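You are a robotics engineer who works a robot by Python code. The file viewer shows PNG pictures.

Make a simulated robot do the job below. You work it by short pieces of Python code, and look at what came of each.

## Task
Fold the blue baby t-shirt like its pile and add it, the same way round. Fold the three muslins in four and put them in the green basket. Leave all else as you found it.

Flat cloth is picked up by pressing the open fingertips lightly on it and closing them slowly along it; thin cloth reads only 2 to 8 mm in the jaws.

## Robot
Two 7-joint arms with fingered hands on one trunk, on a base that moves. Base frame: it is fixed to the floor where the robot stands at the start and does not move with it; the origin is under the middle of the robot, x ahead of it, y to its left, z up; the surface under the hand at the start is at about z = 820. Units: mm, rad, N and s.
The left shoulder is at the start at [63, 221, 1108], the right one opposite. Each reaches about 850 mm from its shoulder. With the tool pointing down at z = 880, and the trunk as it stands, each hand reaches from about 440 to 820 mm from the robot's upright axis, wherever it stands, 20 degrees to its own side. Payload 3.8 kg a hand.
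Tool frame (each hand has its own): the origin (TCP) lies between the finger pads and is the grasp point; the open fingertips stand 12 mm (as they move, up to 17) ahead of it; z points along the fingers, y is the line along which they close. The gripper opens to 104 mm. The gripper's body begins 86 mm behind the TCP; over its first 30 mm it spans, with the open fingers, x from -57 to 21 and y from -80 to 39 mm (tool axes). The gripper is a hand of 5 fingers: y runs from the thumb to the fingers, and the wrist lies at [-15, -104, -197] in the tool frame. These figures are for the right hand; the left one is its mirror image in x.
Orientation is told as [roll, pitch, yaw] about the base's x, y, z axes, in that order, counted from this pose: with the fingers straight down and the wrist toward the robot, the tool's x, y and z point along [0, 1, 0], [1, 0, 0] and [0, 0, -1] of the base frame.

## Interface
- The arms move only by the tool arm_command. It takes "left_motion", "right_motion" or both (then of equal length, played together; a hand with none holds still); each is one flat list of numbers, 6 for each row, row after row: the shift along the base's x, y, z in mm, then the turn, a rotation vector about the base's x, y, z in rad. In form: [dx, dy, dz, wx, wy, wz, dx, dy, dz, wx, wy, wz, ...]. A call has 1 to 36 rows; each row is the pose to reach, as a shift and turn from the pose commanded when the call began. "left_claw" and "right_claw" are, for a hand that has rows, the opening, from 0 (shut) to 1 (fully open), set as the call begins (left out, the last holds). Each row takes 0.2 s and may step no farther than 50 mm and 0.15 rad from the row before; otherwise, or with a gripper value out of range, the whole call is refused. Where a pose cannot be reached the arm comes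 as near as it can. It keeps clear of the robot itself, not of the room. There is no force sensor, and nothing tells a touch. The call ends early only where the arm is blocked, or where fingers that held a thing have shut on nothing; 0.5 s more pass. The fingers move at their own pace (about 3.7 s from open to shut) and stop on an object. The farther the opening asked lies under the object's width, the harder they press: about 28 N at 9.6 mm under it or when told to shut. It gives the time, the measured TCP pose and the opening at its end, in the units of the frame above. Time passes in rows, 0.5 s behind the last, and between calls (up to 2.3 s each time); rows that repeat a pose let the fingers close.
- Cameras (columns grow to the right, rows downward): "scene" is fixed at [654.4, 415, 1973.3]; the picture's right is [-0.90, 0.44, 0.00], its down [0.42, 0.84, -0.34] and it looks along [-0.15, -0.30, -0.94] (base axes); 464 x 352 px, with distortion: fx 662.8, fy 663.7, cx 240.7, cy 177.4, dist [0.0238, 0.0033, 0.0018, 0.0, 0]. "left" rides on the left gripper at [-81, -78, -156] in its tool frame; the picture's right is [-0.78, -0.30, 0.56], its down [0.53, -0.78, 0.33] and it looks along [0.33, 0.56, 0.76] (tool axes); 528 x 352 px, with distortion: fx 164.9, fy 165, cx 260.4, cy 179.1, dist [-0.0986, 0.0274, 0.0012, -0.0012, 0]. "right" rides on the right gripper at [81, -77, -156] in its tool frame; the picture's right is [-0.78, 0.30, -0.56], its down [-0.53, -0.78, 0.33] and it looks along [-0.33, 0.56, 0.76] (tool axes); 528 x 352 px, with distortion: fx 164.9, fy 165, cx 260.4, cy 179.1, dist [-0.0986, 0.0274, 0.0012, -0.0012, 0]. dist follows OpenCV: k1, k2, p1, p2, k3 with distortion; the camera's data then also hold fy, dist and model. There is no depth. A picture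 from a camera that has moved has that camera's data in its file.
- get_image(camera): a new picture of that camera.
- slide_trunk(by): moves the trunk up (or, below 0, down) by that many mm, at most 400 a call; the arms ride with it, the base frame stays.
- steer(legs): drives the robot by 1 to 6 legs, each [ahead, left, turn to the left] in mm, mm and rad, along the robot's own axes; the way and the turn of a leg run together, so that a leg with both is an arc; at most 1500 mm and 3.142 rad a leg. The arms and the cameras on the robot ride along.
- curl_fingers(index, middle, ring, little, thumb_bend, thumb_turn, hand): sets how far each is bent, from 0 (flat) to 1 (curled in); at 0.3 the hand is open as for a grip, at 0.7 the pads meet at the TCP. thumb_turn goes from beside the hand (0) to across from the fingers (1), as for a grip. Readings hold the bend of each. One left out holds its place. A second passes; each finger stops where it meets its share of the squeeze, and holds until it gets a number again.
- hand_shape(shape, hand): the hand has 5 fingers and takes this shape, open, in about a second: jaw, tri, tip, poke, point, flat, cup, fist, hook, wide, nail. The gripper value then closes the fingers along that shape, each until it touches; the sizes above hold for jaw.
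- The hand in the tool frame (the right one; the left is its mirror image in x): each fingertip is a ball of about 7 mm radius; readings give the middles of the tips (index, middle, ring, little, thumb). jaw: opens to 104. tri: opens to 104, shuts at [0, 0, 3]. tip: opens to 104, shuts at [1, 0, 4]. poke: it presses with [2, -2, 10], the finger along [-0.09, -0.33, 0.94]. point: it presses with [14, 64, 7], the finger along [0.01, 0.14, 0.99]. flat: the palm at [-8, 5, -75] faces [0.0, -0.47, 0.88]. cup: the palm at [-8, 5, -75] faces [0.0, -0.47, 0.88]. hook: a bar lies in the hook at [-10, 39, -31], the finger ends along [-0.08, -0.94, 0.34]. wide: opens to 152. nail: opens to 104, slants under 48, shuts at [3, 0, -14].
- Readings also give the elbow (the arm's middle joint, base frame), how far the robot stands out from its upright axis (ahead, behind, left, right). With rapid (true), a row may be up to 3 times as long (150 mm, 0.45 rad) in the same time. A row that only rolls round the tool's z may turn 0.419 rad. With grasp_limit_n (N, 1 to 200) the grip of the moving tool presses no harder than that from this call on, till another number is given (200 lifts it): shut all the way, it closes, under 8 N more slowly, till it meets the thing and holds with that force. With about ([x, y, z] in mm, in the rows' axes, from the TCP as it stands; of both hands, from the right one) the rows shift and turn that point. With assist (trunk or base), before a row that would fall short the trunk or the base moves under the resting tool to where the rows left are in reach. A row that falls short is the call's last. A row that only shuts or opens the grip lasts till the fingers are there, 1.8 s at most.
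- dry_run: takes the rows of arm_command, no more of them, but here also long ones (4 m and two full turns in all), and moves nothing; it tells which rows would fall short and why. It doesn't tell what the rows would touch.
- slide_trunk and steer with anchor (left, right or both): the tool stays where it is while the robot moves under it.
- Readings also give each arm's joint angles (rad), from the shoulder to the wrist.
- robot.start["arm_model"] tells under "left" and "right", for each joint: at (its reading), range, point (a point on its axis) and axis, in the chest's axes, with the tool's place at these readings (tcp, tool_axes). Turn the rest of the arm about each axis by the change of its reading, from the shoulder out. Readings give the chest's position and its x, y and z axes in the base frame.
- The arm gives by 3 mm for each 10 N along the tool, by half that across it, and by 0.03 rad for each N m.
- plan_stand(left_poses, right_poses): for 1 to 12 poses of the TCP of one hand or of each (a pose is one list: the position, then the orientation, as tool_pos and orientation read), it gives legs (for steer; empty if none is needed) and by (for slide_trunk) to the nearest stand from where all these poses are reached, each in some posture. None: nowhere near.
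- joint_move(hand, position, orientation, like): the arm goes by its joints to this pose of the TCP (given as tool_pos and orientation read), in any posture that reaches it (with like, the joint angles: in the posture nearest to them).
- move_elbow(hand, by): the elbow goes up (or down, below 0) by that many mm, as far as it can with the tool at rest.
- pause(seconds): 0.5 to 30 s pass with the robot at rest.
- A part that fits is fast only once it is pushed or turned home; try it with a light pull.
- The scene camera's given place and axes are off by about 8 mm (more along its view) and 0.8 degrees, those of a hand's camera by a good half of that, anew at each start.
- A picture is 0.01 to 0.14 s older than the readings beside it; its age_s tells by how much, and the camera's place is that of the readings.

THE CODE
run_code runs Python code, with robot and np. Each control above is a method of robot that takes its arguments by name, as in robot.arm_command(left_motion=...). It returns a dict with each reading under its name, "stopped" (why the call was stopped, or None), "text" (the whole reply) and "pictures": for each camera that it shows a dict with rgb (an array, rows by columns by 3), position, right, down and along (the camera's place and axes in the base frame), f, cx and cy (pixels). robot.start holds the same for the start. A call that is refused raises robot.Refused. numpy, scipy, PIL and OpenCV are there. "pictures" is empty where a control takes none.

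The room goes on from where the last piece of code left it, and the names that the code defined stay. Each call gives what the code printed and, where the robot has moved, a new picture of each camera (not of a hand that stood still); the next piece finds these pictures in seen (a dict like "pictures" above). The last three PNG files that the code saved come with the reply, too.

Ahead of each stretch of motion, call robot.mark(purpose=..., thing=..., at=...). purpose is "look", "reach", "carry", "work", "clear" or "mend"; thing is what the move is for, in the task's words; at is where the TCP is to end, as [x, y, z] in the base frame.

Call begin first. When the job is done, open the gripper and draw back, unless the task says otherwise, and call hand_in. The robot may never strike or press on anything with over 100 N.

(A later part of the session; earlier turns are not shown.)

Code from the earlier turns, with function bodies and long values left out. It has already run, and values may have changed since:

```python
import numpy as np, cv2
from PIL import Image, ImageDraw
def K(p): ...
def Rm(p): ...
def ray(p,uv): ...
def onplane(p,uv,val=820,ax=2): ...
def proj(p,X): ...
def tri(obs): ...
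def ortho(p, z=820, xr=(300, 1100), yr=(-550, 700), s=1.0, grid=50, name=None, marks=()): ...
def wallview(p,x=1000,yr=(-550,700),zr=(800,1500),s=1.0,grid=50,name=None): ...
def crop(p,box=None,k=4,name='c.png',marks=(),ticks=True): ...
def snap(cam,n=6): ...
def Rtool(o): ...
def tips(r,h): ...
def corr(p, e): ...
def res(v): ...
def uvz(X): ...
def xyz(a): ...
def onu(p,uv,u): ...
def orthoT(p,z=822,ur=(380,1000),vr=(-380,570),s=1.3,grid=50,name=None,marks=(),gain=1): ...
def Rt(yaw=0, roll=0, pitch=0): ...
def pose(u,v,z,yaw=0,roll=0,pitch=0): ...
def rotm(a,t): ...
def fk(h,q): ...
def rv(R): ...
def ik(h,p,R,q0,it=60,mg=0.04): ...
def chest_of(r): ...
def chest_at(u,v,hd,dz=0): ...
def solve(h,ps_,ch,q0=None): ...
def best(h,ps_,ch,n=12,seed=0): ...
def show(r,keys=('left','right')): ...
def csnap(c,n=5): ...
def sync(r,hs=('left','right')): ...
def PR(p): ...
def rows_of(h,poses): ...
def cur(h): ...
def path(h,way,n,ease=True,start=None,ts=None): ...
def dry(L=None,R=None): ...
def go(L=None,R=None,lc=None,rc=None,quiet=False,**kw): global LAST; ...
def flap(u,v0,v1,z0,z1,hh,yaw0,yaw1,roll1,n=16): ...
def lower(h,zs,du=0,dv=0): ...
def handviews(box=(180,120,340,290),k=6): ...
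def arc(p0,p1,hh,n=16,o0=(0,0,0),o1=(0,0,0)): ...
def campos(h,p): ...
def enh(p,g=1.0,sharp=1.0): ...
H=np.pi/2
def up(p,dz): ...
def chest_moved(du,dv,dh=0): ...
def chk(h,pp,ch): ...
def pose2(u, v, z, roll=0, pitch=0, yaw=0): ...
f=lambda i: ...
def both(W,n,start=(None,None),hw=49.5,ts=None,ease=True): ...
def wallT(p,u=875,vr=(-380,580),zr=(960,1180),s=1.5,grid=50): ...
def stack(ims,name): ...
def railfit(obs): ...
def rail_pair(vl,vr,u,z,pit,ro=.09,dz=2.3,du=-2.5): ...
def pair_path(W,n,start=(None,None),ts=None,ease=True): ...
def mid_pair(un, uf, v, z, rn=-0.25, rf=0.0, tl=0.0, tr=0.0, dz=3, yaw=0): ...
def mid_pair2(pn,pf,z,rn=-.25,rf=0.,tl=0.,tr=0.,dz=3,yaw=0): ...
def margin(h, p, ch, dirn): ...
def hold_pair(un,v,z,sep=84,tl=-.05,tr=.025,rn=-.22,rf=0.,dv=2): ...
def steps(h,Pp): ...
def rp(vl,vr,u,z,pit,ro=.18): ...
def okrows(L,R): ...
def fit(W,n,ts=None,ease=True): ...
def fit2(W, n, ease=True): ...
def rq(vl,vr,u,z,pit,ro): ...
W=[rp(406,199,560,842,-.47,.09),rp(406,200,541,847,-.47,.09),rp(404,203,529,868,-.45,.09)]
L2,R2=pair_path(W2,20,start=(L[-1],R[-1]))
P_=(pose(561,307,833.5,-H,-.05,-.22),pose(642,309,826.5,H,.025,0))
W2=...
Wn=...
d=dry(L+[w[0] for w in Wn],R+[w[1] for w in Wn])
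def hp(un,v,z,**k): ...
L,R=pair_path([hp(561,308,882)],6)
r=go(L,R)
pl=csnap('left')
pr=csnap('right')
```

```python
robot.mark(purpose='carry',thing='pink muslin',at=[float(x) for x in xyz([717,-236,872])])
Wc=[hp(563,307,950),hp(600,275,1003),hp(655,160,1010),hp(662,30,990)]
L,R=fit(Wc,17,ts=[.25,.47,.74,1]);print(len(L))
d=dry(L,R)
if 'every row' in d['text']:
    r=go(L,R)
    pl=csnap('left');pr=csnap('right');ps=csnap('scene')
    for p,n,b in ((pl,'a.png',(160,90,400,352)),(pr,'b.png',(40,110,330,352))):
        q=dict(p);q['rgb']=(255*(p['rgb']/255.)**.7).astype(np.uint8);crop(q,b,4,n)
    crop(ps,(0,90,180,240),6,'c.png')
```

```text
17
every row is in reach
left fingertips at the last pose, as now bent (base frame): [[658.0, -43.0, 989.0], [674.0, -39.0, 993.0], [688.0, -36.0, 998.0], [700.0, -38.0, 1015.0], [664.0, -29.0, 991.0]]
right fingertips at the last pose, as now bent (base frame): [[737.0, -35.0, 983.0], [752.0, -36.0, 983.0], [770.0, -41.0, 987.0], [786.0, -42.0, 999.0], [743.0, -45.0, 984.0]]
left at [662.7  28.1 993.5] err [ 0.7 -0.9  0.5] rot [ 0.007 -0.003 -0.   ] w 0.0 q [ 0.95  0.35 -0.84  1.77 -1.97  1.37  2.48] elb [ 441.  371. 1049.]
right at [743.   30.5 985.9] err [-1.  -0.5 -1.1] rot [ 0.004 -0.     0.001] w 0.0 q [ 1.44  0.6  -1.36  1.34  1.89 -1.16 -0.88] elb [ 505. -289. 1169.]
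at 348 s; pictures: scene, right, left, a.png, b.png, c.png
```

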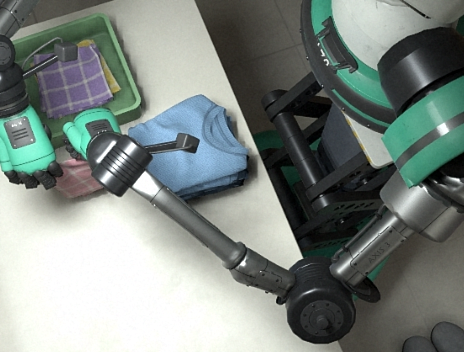

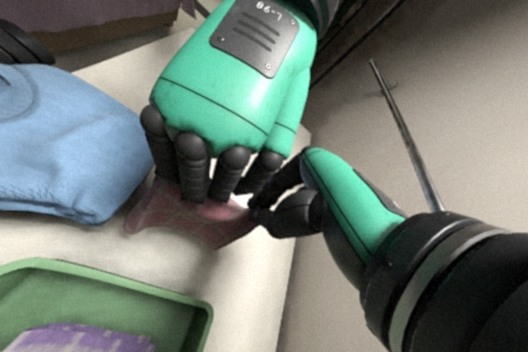

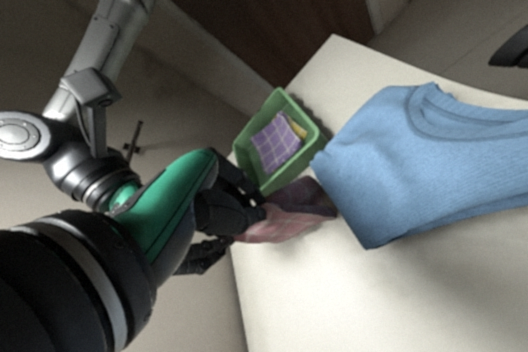

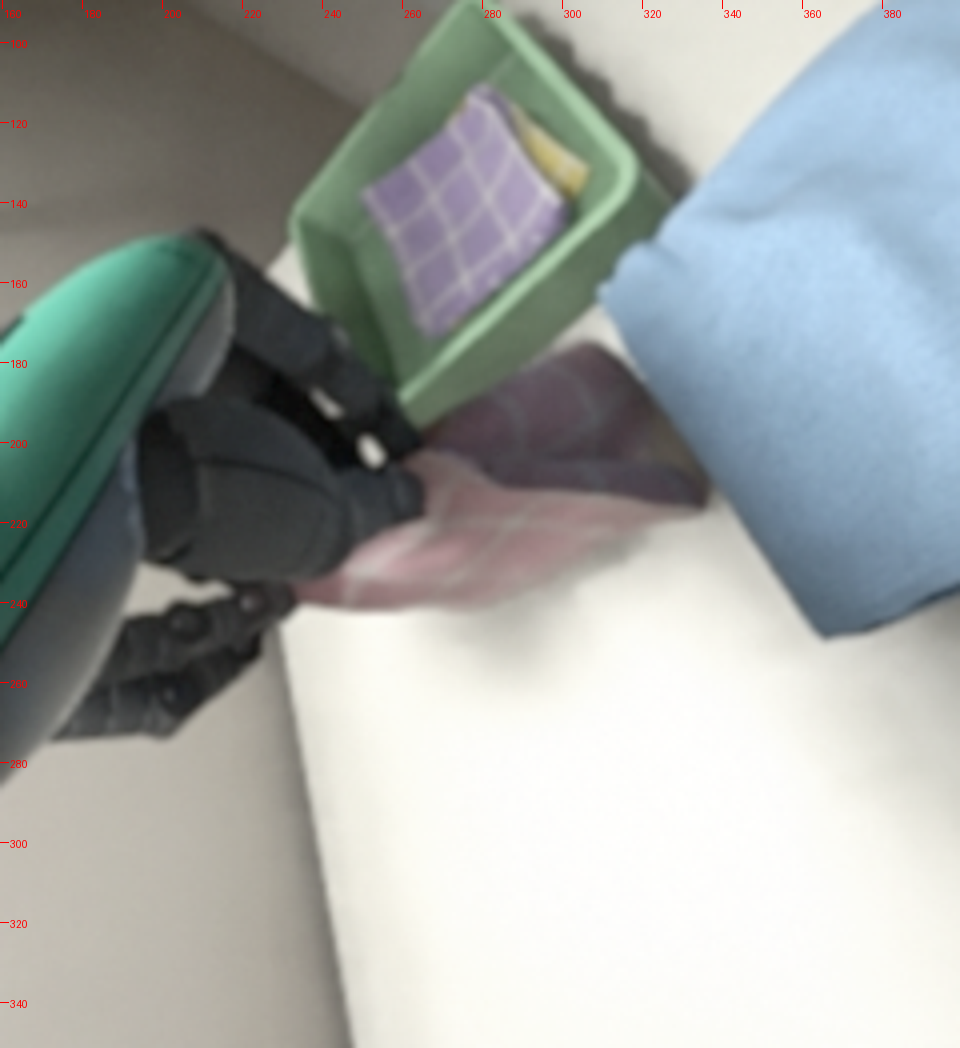

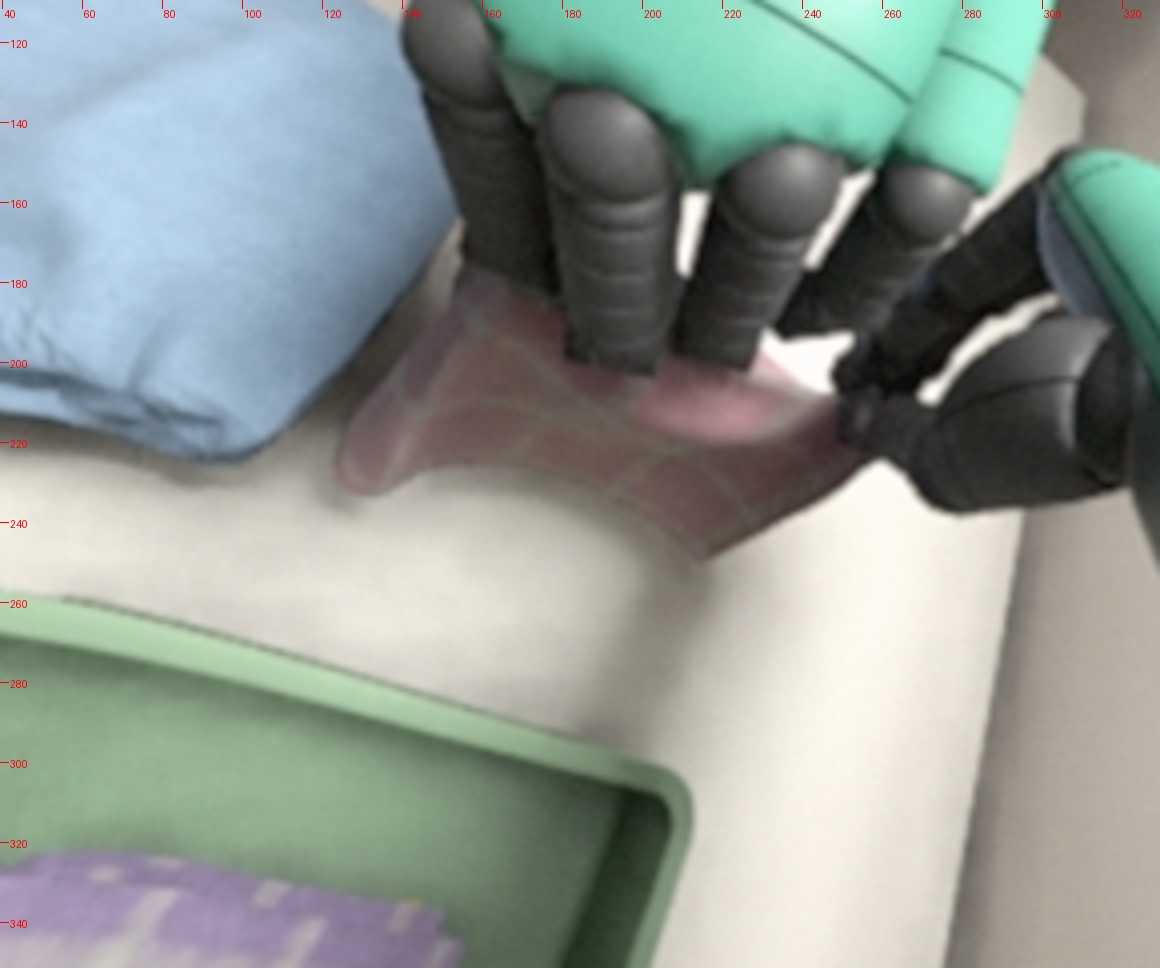

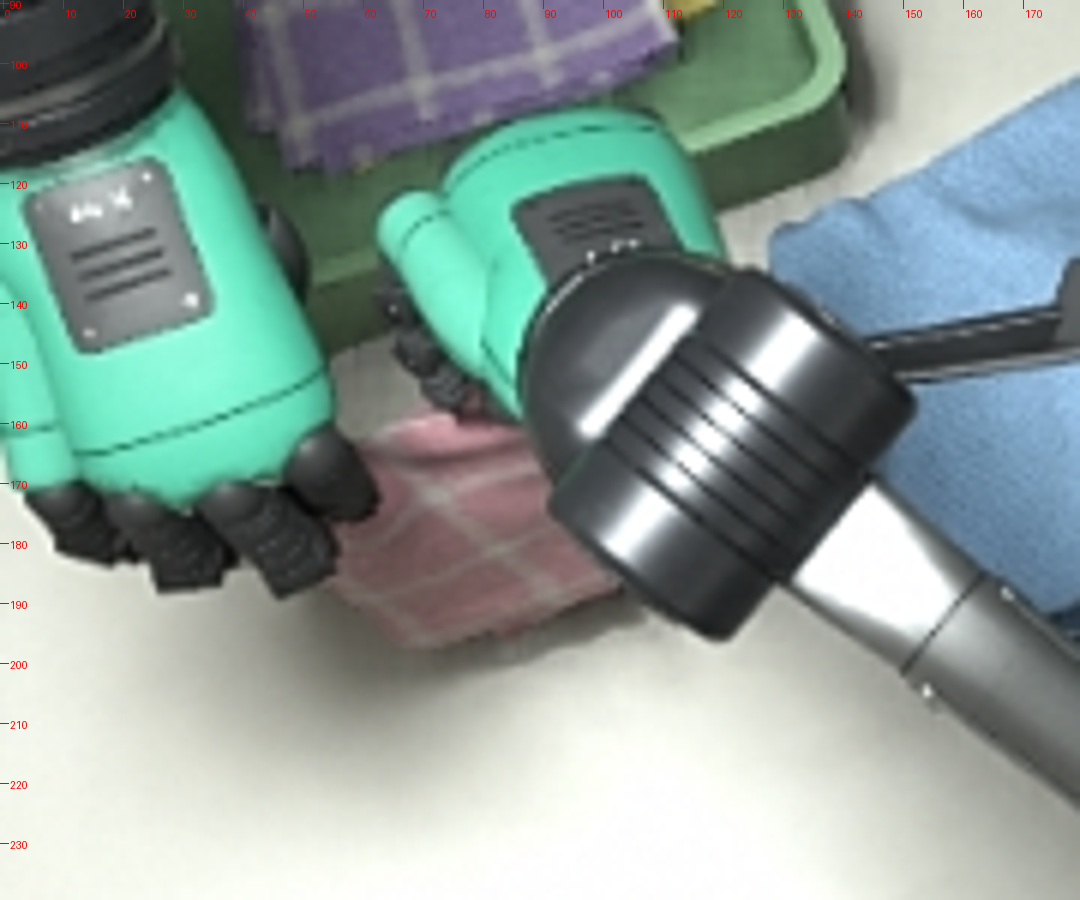

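```python
def sp(u,v,z=838): return tuple(proj(ps,xyz([u,v,z])[None])[0])
for nm,a,b in (('near right',(280,111),sp(627,-265)),('far right',(250.5,137),sp(734,-281)),('near left',(301,141),sp(619,-141)),('far left',(266,173),sp(744,-142))):
    X=tri([(pl,a),(ps,b)]); print(nm,uvz(X[0]).round(),np.round(X[1],1))
X=tri([(pl,(307,175)),(pr,(130,232))]);print('lead near',uvz(X[0]).round(),X[1])
for z in (860,870,880): print(z,uvz(onplane(pr,(215,249),z)).round(),uvz(onplane(pl,(336,215),z)).round())
X=tri([(pl,(316,133)),(ps,(137.5,101))]);print('rim',uvz(X[0]).round(),X[1])
```

```text
near right [ 623. -256.  854.] [3.7 3.7]
far right [ 730. -263.  866.] [1.4 1.4]
near left [ 619. -136.  848.] [0. 0.]
far left [ 743. -144.  838.] [2. 2.]
lead near [634. -35. 883.] [2.055055815812162, 2.0550558158123966]
860 [[754.  -7. 860.]] [[631.  40. 860.]]
870 [[751.  -9. 870.]] [[627.  43. 870.]]
880 [[748. -10. 880.]] [[624.  46. 880.]]
rim [579. -93. 883.] [0.16377763822514657, 0.163777638224935]
at 348 s; pictures: none, as the robot has not moved
```

```python
Wc=[hp(662,8,962),hp(656,-45,947),hp(644,-110,940),hp(637,-170,923,tl=-.07),hp(634,-212,901,tl=-.1),hp(633,-234,882,tl=-.13)]
L,R=fit(Wc,18,ts=[.17,.34,.52,.7,.86,1])
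d=dry(L,R)
if 'every row' in d['text']:
    r=go(L,R)
    pl=csnap('left');pr=csnap('right');ps=csnap('scene')
    for p,n,b in ((pl,'a.png',(160,130,400,352)),(pr,'b.png',(60,110,330,330))):
        q=dict(p);q['rgb']=(255*(p['rgb']/255.)**.7).astype(np.uint8);crop(q,b,4,n)
    crop(ps,(0,0,180,180),5,'c.png')
```

```text
every row is in reach
left fingertips at the last pose, as now bent (base frame): [[605.0, -304.0, 882.0], [621.0, -298.0, 885.0], [635.0, -296.0, 890.0], [647.0, -297.0, 907.0], [611.0, -289.0, 882.0]]
right fingertips at the last pose, as now bent (base frame): [[684.0, -294.0, 875.0], [699.0, -296.0, 875.0], [717.0, -301.0, 879.0], [733.0, -302.0, 891.0], [690.0, -305.0, 876.0]]
left at [ 635.  -235.8  885.6] err [ 2.  -0.8  0.6] rot [ 0.006 -0.004  0.001] w 0.0 q [ 1.2  -0.25 -1.49  1.05 -1.94  0.72  2.7 ] elb [ 472.  192. 1099.]
right at [ 713.7 -233.6  877.6] err [-1.3 -0.6 -1.4] rot [0.005 0.004 0.001] w 0.0 q [ 1.19  1.05 -1.32  1.25  2.1  -1.25 -1.51] elb [ 412. -394. 1147.]
at 352 s; pictures: scene, right, left, a.png, b.png, c.png
```

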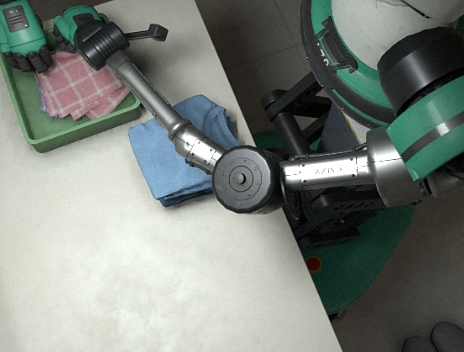

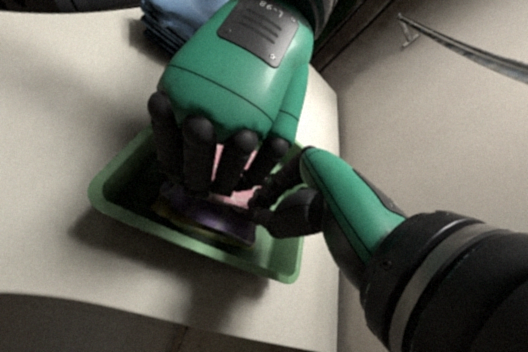

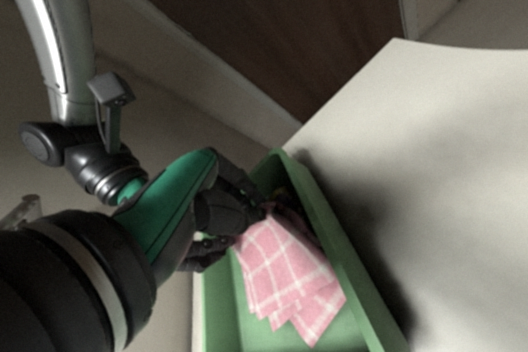

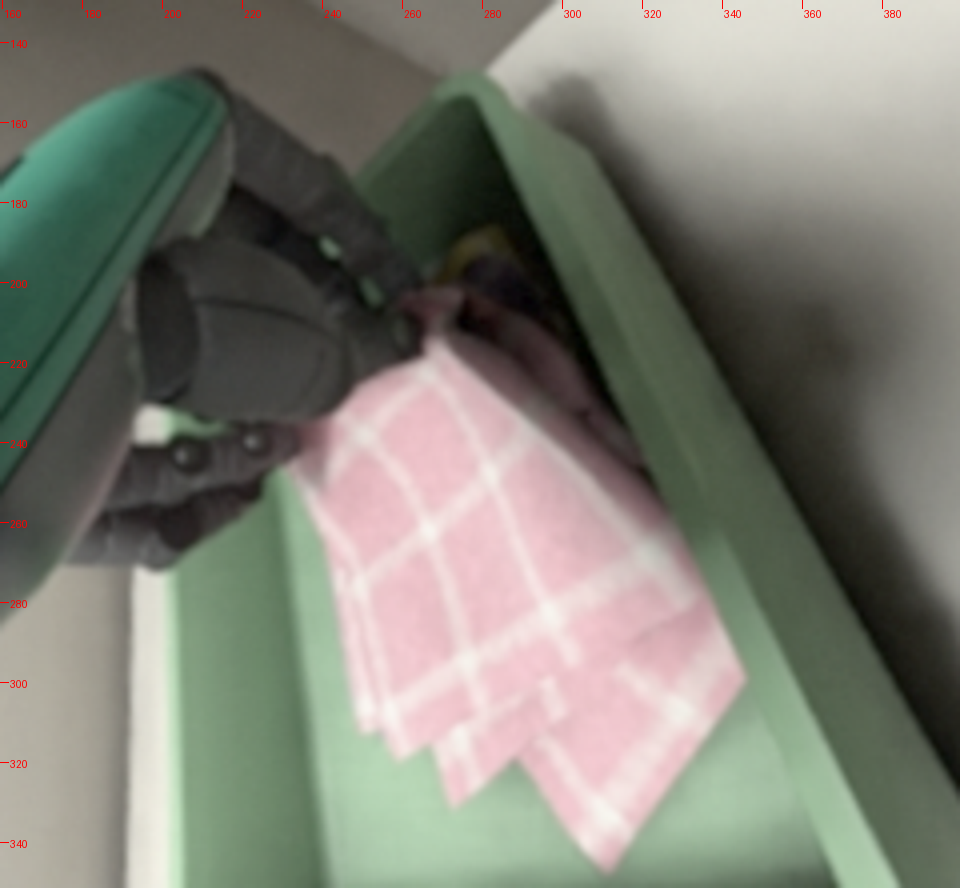

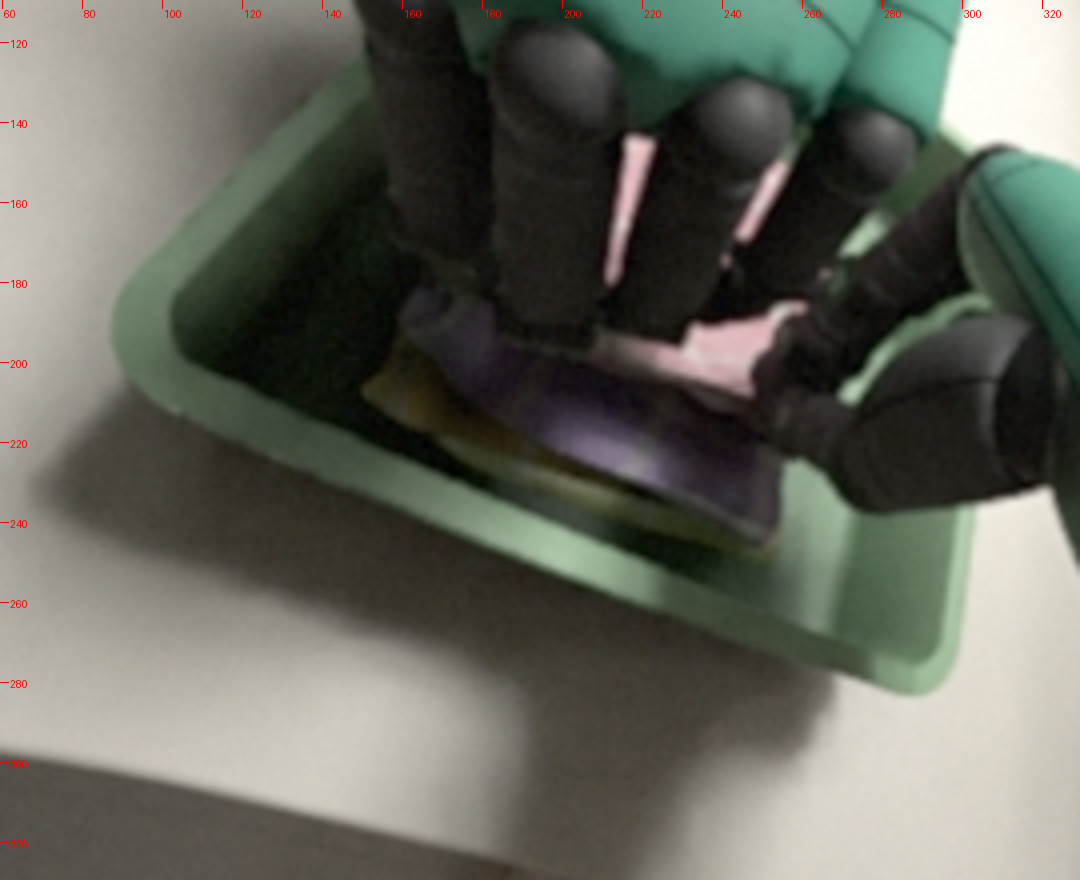

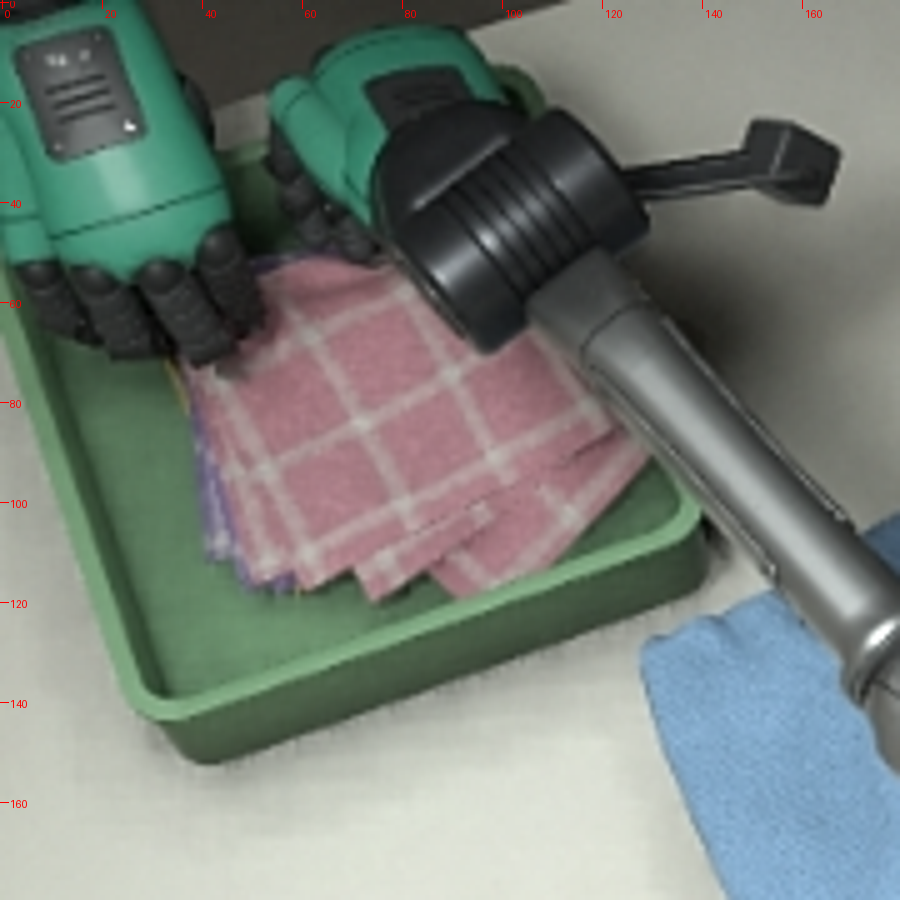

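```python
robot.mark(purpose='mend',thing='pink muslin',at=[float(x) for x in xyz([735,170,1075])])
Wc=[hp(634,-208,915,tl=-.1),hp(636,-168,962,tl=-.07),hp(640,-140,1020),hp(652,-70,1068),hp(658,60,1078),hp(652,170,1078)]
L,R=fit(Wc,20,ts=[.17,.33,.48,.64,.83,1]);print(len(L))
d=dry(L,R)
if 'every row' in d['text']:
    r=go(L,R)
    pl=csnap('left');pr=csnap('right');ps=csnap('scene')
    for p,n,b in ((pl,'a.png',(160,130,400,352)),(pr,'b.png',(60,110,330,330))):
        q=dict(p);q['rgb']=(255*(p['rgb']/255.)**.7).astype(np.uint8);crop(q,b,4,n)
    orthoT(ps,838,(560,810),(-320,-60),s=3.5,grid=25,name='c.png')
```

```text
20
every row is in reach
left fingertips at the last pose, as now bent (base frame): [[661.0, 97.0, 1077.0], [677.0, 103.0, 1081.0], [690.0, 105.0, 1087.0], [703.0, 102.0, 1103.0], [667.0, 111.0, 1079.0]]
right fingertips at the last pose, as now bent (base frame): [[740.0, 107.0, 1071.0], [755.0, 104.0, 1071.0], [773.0, 100.0, 1075.0], [789.0, 99.0, 1087.0], [746.0, 95.0, 1072.0]]
left at [ 651.5  168.  1081.4] err [-0.5 -1.   0.4] rot [-0.004  0.     0.002] w 0.0 q [ 1.35  0.91 -1.05  1.9  -1.36  1.23  2.38] elb [ 400.  503. 1170.]
right at [ 733.2  172.2 1074.2] err [-0.8  1.2 -0.8] rot [ 0.001 -0.    -0.001] w 0.0 q [ 1.63  0.23 -1.37  1.13  1.87 -1.19 -0.66] elb [ 536. -184. 1216.]
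at 358 s; pictures: scene, right, left, a.png, b.png, c.png
```

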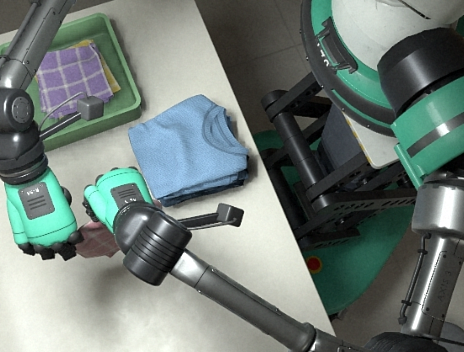

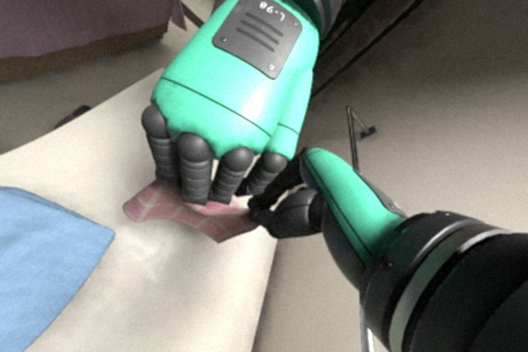

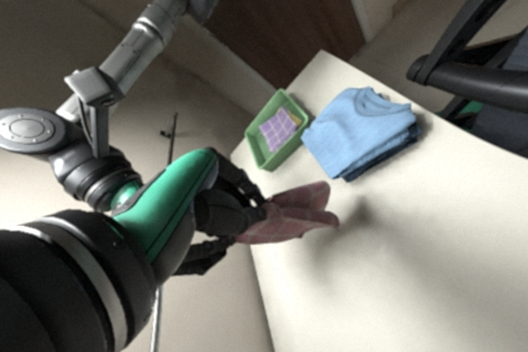

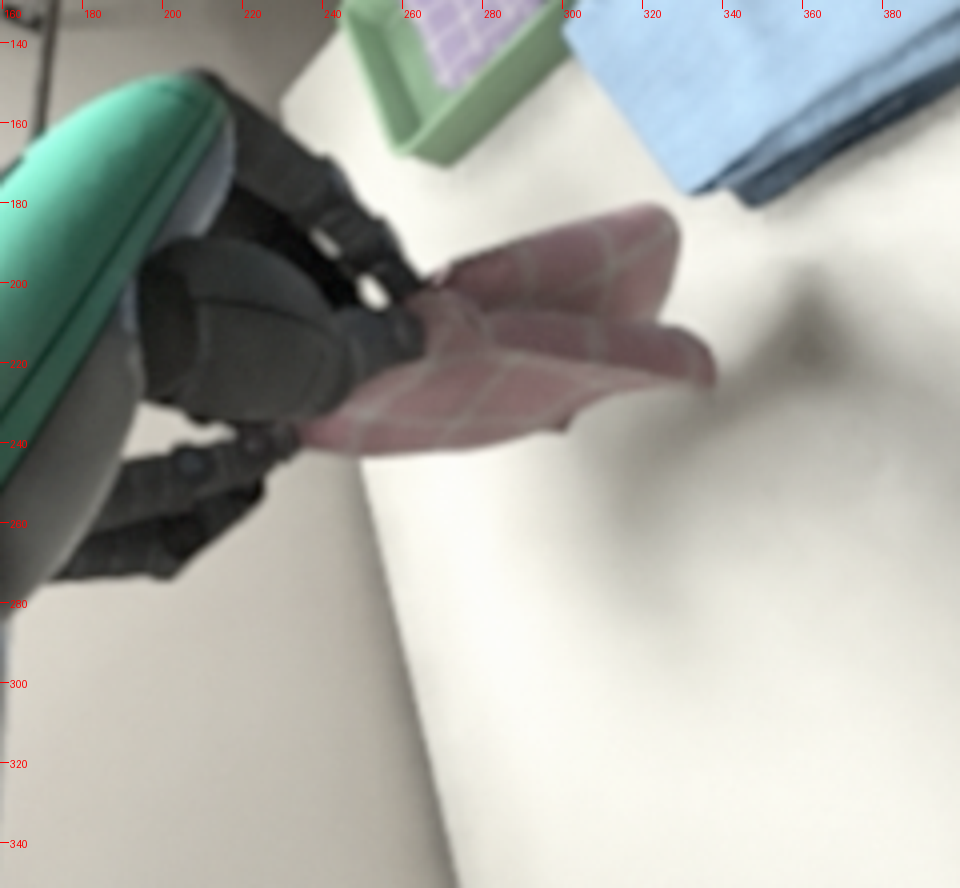

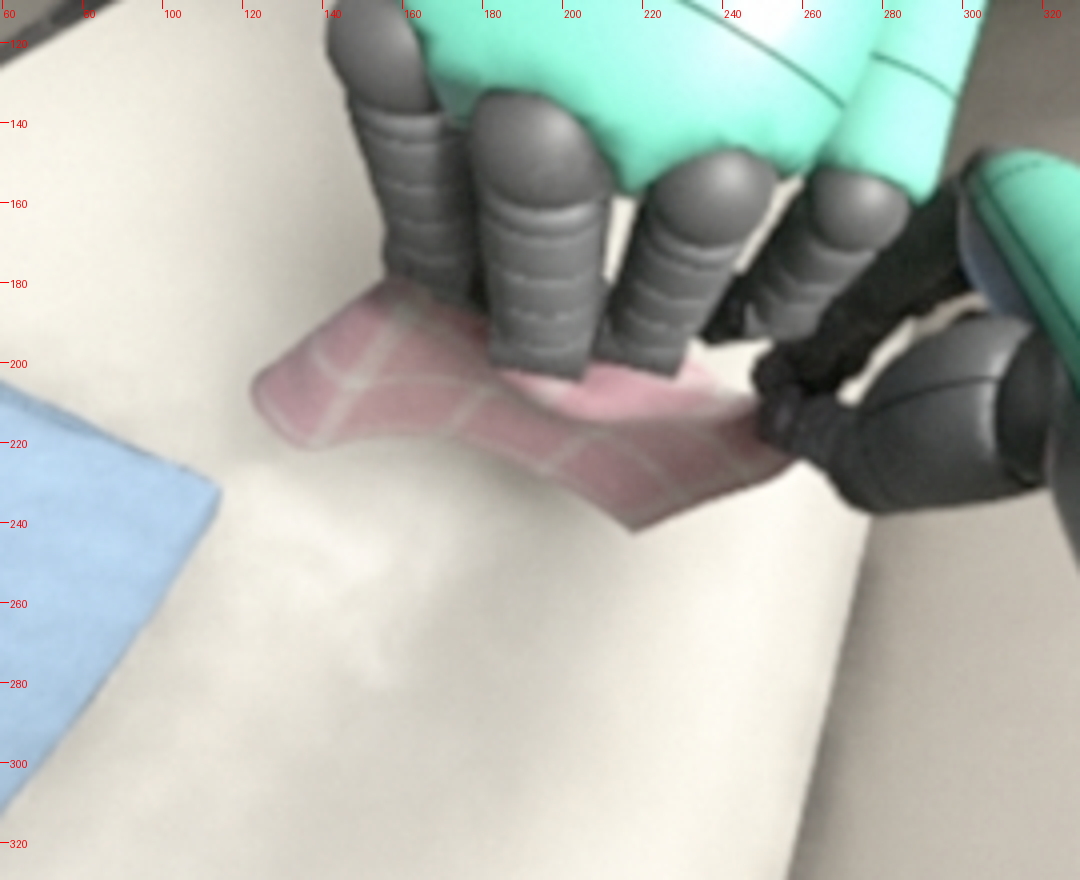

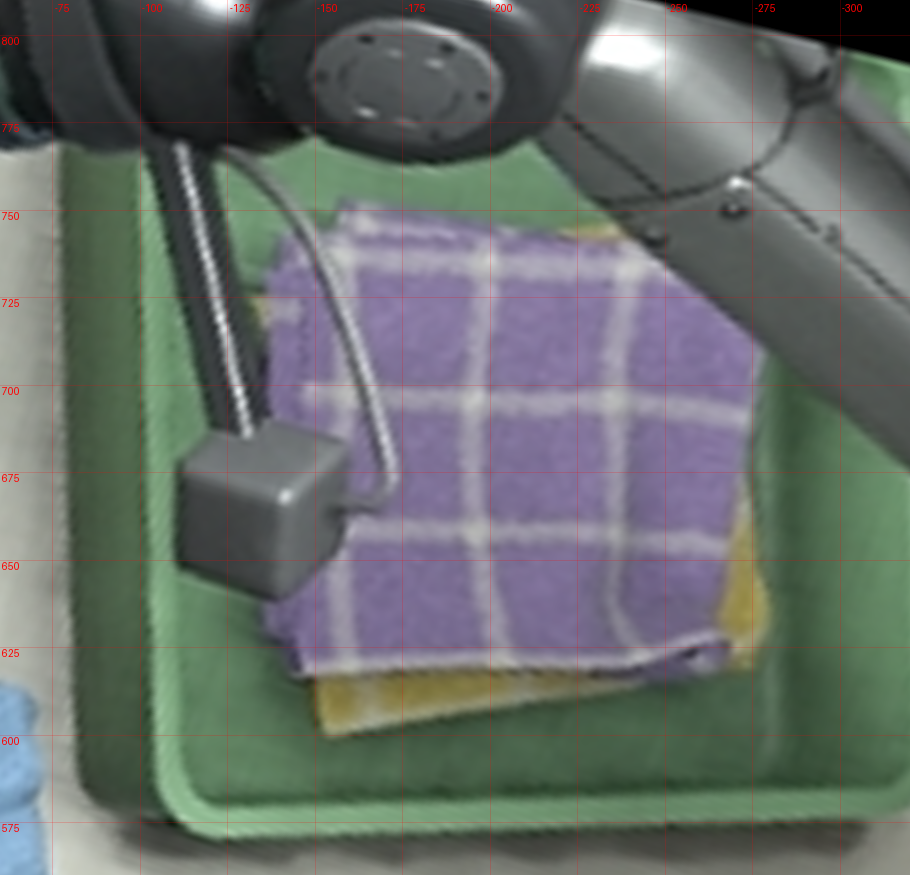

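```python
robot.mark(purpose='mend',thing='pink muslin',at=[float(x) for x in xyz([715,325,1108])])
Wm=[(pose(648,170,1100,-H,-.05,-.22),pose(736,172,1096,H,.025,0)),(pose(620,215,1118,-1.45,-.08,-.25),pose(740,175,1112,1.5,.03,-.02)),(pose(620,370,1060,-.8,-.12,-.25),pose(732,235,1115,.85,.12,-.12)),(pose2(690,480,945,-.15,-.15),pose2(715,325,1108,.2,-.2))]
L,R=fit(Wm,22,ts=[.2,.38,.67,1]);print(len(L),min(round(float(np.linalg.norm(campos('left',a)-campos('right',b)))) for a,b in zip(L,R)))
Rn=[pose2(715,280,1050,.2,-.2),pose2(715,180,950,.15,-.15),pose2(715,90,860,.12,-.1)]
d=dry(L+[L[-1]]*2+[pose2(715,310,835,-.1,0)],R+Rn)
if 'every row' in d['text']:
    r=go(L,R,lc=.42)
    pl=csnap('left');pr=csnap('right');ps=csnap('scene')
    Image.fromarray(pl['rgb']).resize((1320,880),Image.BICUBIC).save('a.png')
    Image.fromarray(pr['rgb']).resize((1320,880),Image.BICUBIC).save('b.png')
```

```text
25 165
every row is in reach
left fingertips at the last pose, as now bent (base frame): [[750.0, 237.0, 832.0], [743.0, 254.0, 830.0], [742.0, 268.0, 833.0], [746.0, 285.0, 843.0], [736.0, 243.0, 832.0]]
right fingertips at the last pose, as now bent (base frame): [[725.0, 30.0, 857.0], [723.0, 15.0, 855.0], [718.0, -4.0, 857.0], [716.0, -21.0, 867.0], [713.0, 24.0, 856.0]]
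left at [689.5 478.1 945.4] err [-0.5 -1.9  0.4] rot [-0.002  0.    -0.001] w 42.9 q [-0.46  2.13 -0.1   1.81 -0.59  0.03  2.78] elb [ 305.  532. 1332.]
right at [ 714.8  323.8 1107.4] err [-0.2 -1.2 -0.6] rot [-0.004 -0.008 -0.001] w 0.0 q [ 1.83 -0.23 -1.61  1.18  0.92 -1.33  1.62] elb [ 510.  -52. 1267.]
at 367 s; pictures: scene, right, left, a.png, b.png
```

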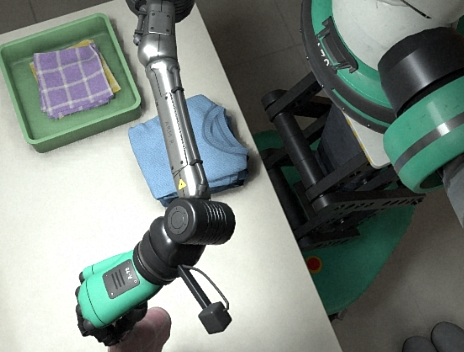

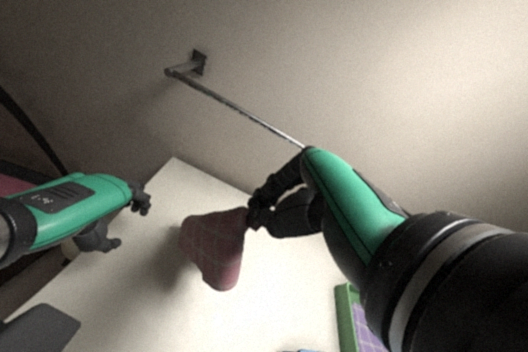

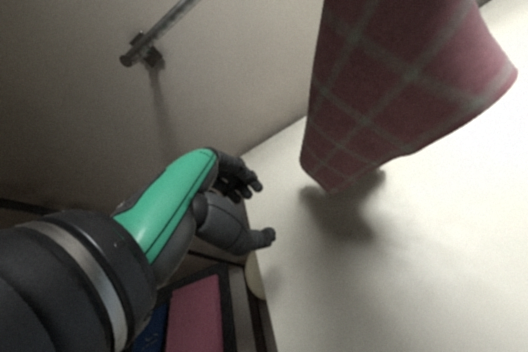

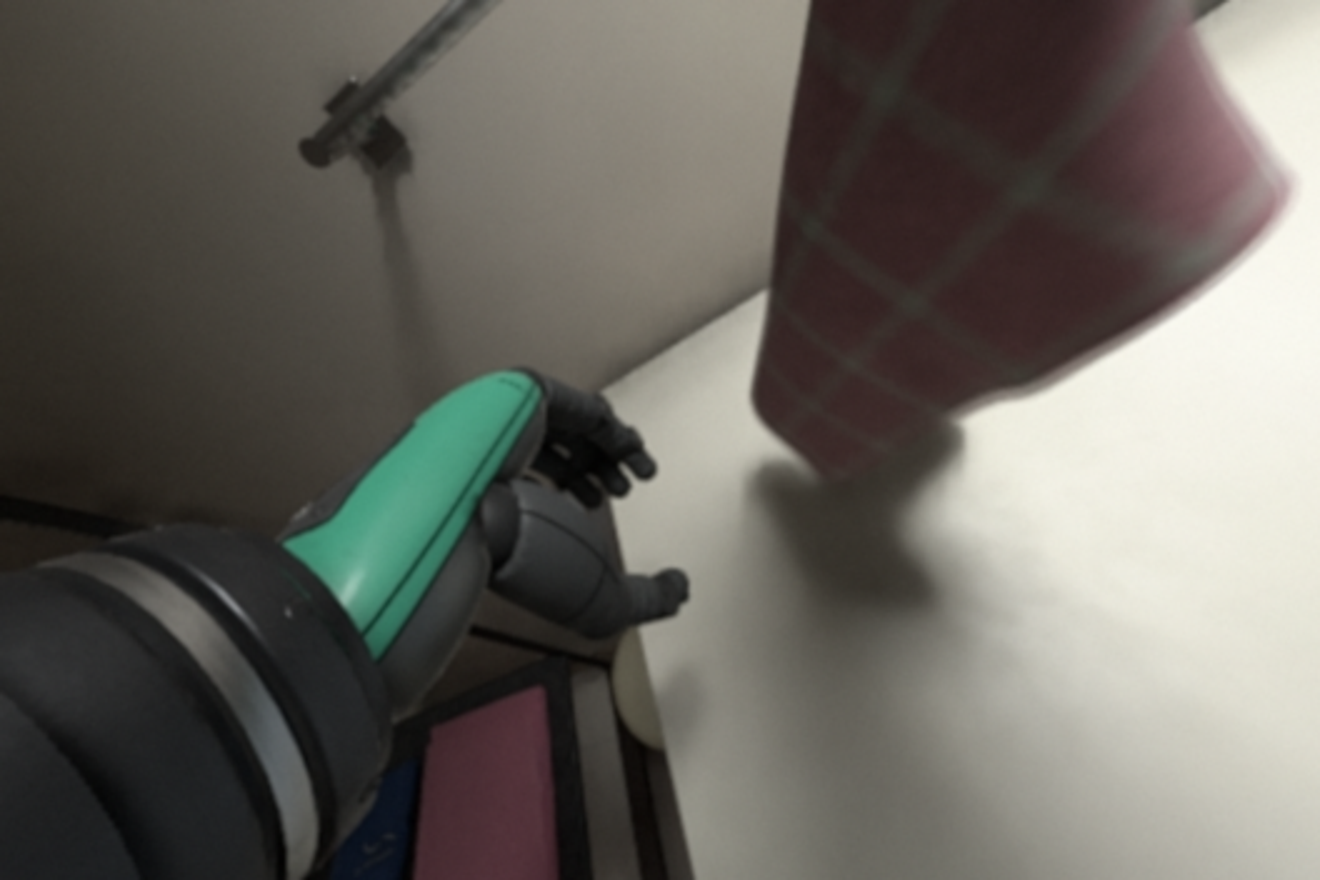

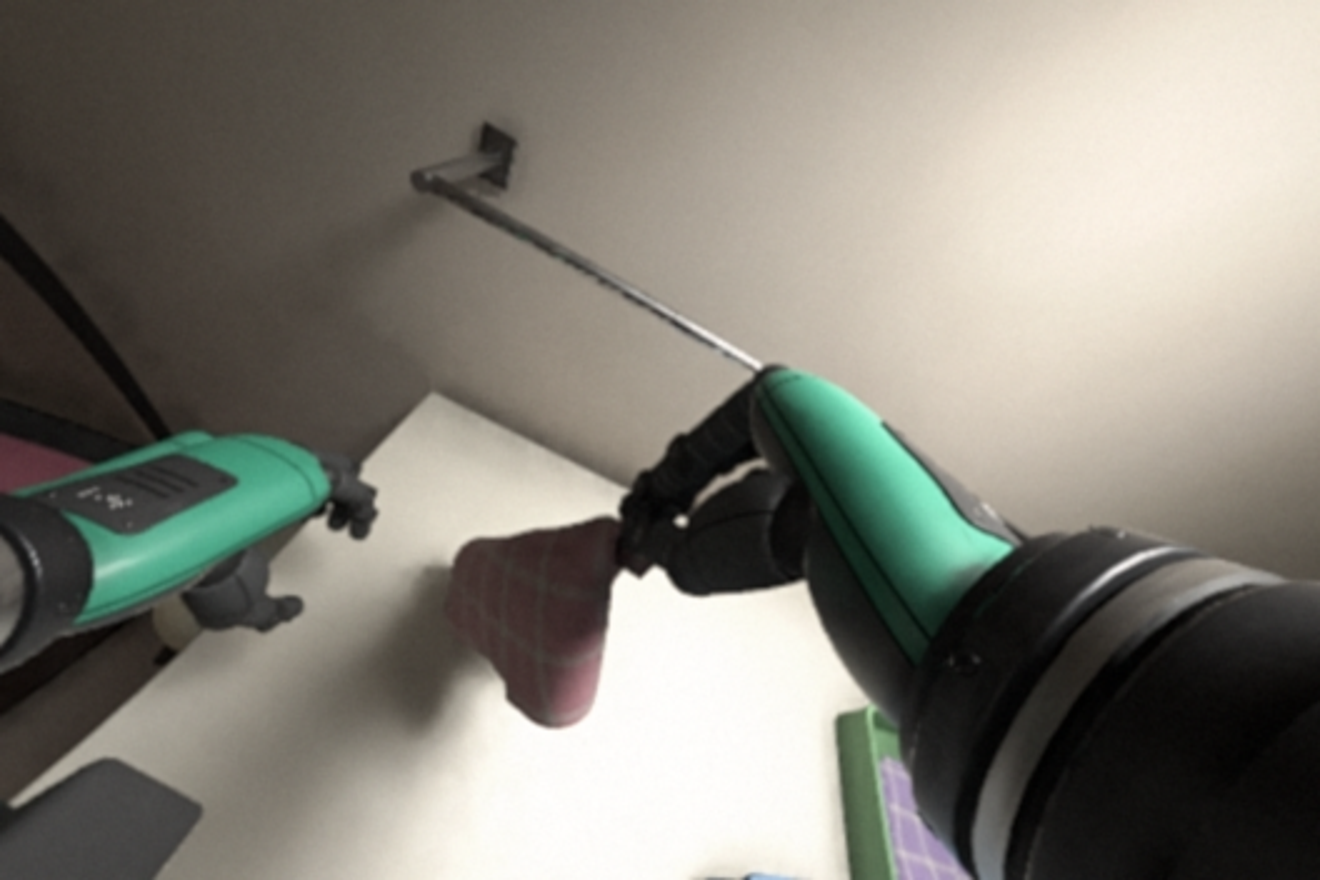

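```python
for p,n,b in ((pl,'a.png',(280,0,528,230)),(pr,'b.png',(150,180,290,310))):
    q=dict(p);q['rgb']=(255*(p['rgb']/255.)**.55).astype(np.uint8);crop(q,b,4 if n=='a.png' else 7,n)
for nm,a,b in (('low corner',(332,191),(178,241)),('far lobe',(301,161),(182,224)),('near lobe',(517,75),(221,290))):
    X=tri([(pl,a),(pr,b)]); print(nm,uvz(X[0]).round(),np.round(X[1],1))
```

```text
low corner [715. 397. 874.] [8.4 8.4]
far lobe [736. 409. 931.] [1.4 1.4]
near lobe [ 642.  315. 1016.] [0.5 0.5]
at 367 s; pictures: a.png, b.png
```

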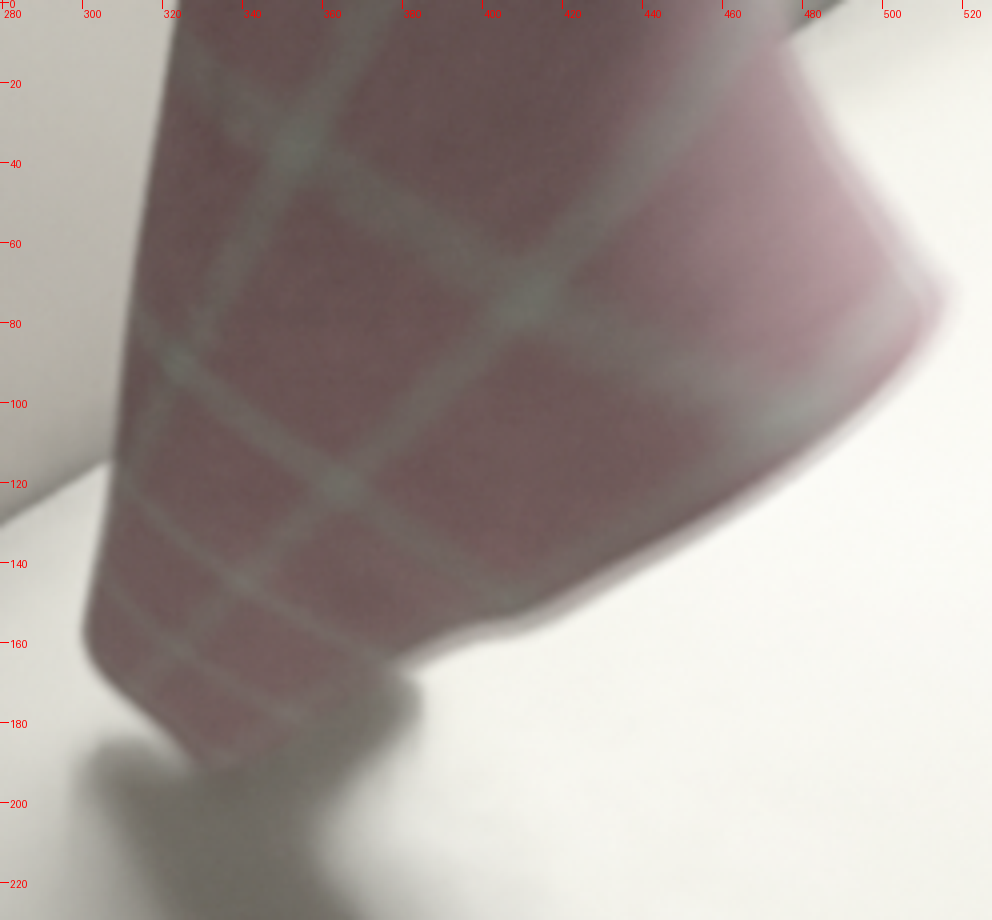

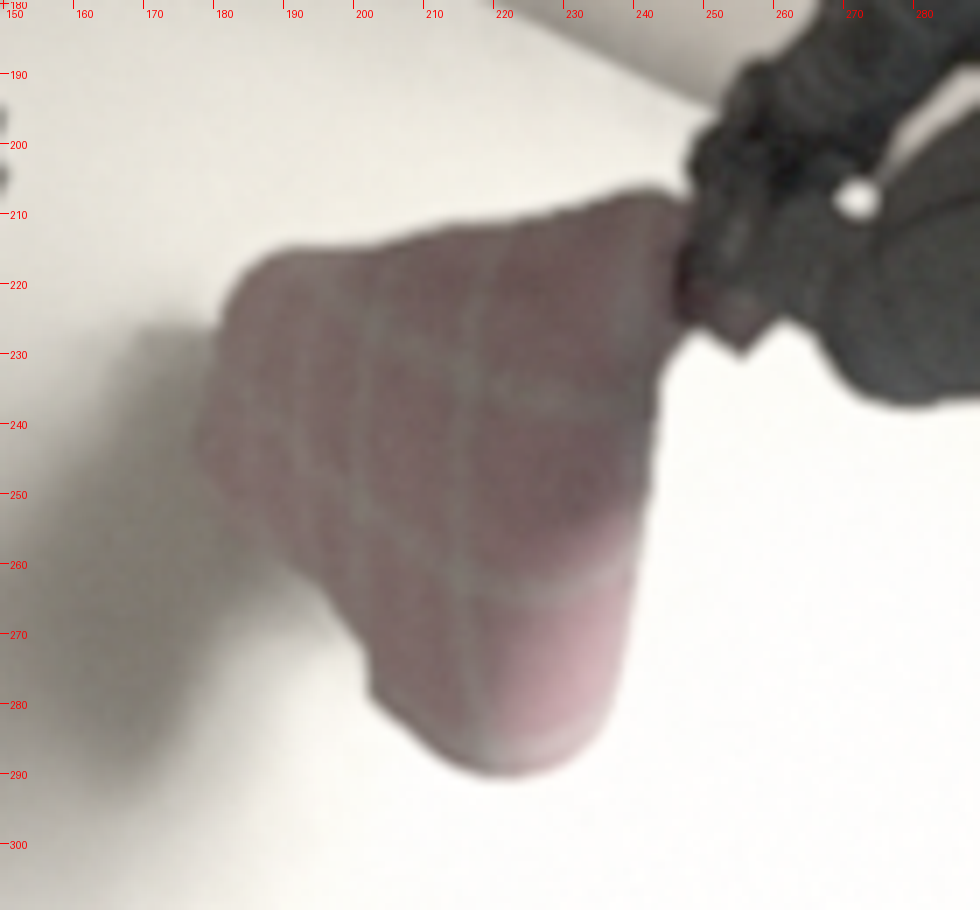

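```python
Wr=[pose2(692,326,1070,.2,-.2),pose2(705,278,1020,.2,-.18),pose2(728,218,945,.18,-.15),pose2(748,165,882,.16,-.12),pose2(757,138,858,.15,-.1)]
robot.mark(purpose='mend',thing='pink muslin',at=[float(x) for x in Wr[-1][:3]])
R=path('right',Wr,17)
d=dry(None,R)
if 'every row' in d['text']:
    r=go(None,R)
    ps=csnap('scene');pl=csnap('left');pr=csnap('right')
    orthoT(ps,826,(570,870),(90,470),s=2.8,grid=25,name='a.png')
    orthoT(pl,828,(570,870),(90,470),s=2.8,grid=25,name='b.png')
    orthoT(pr,824,(570,870),(90,470),s=2.8,grid=25,name='c.png')
```

```text
every row is in reach
right fingertips at the last pose, as now bent (base frame): [[771.0, 74.0, 854.0], [768.0, 60.0, 853.0], [764.0, 40.0, 854.0], [763.0, 23.0, 863.0], [761.0, 69.0, 854.0]]
right at [757.3 136.3 857.2] err [ 0.3 -1.7 -0.8] rot [-0.    -0.003  0.001] w 0.0 q [ 1.42  0.28 -1.81  1.48  0.57 -1.05  1.7 ] elb [ 526. -200. 1145.]
at 370 s; pictures: scene, right, a.png, b.png, c.png
```

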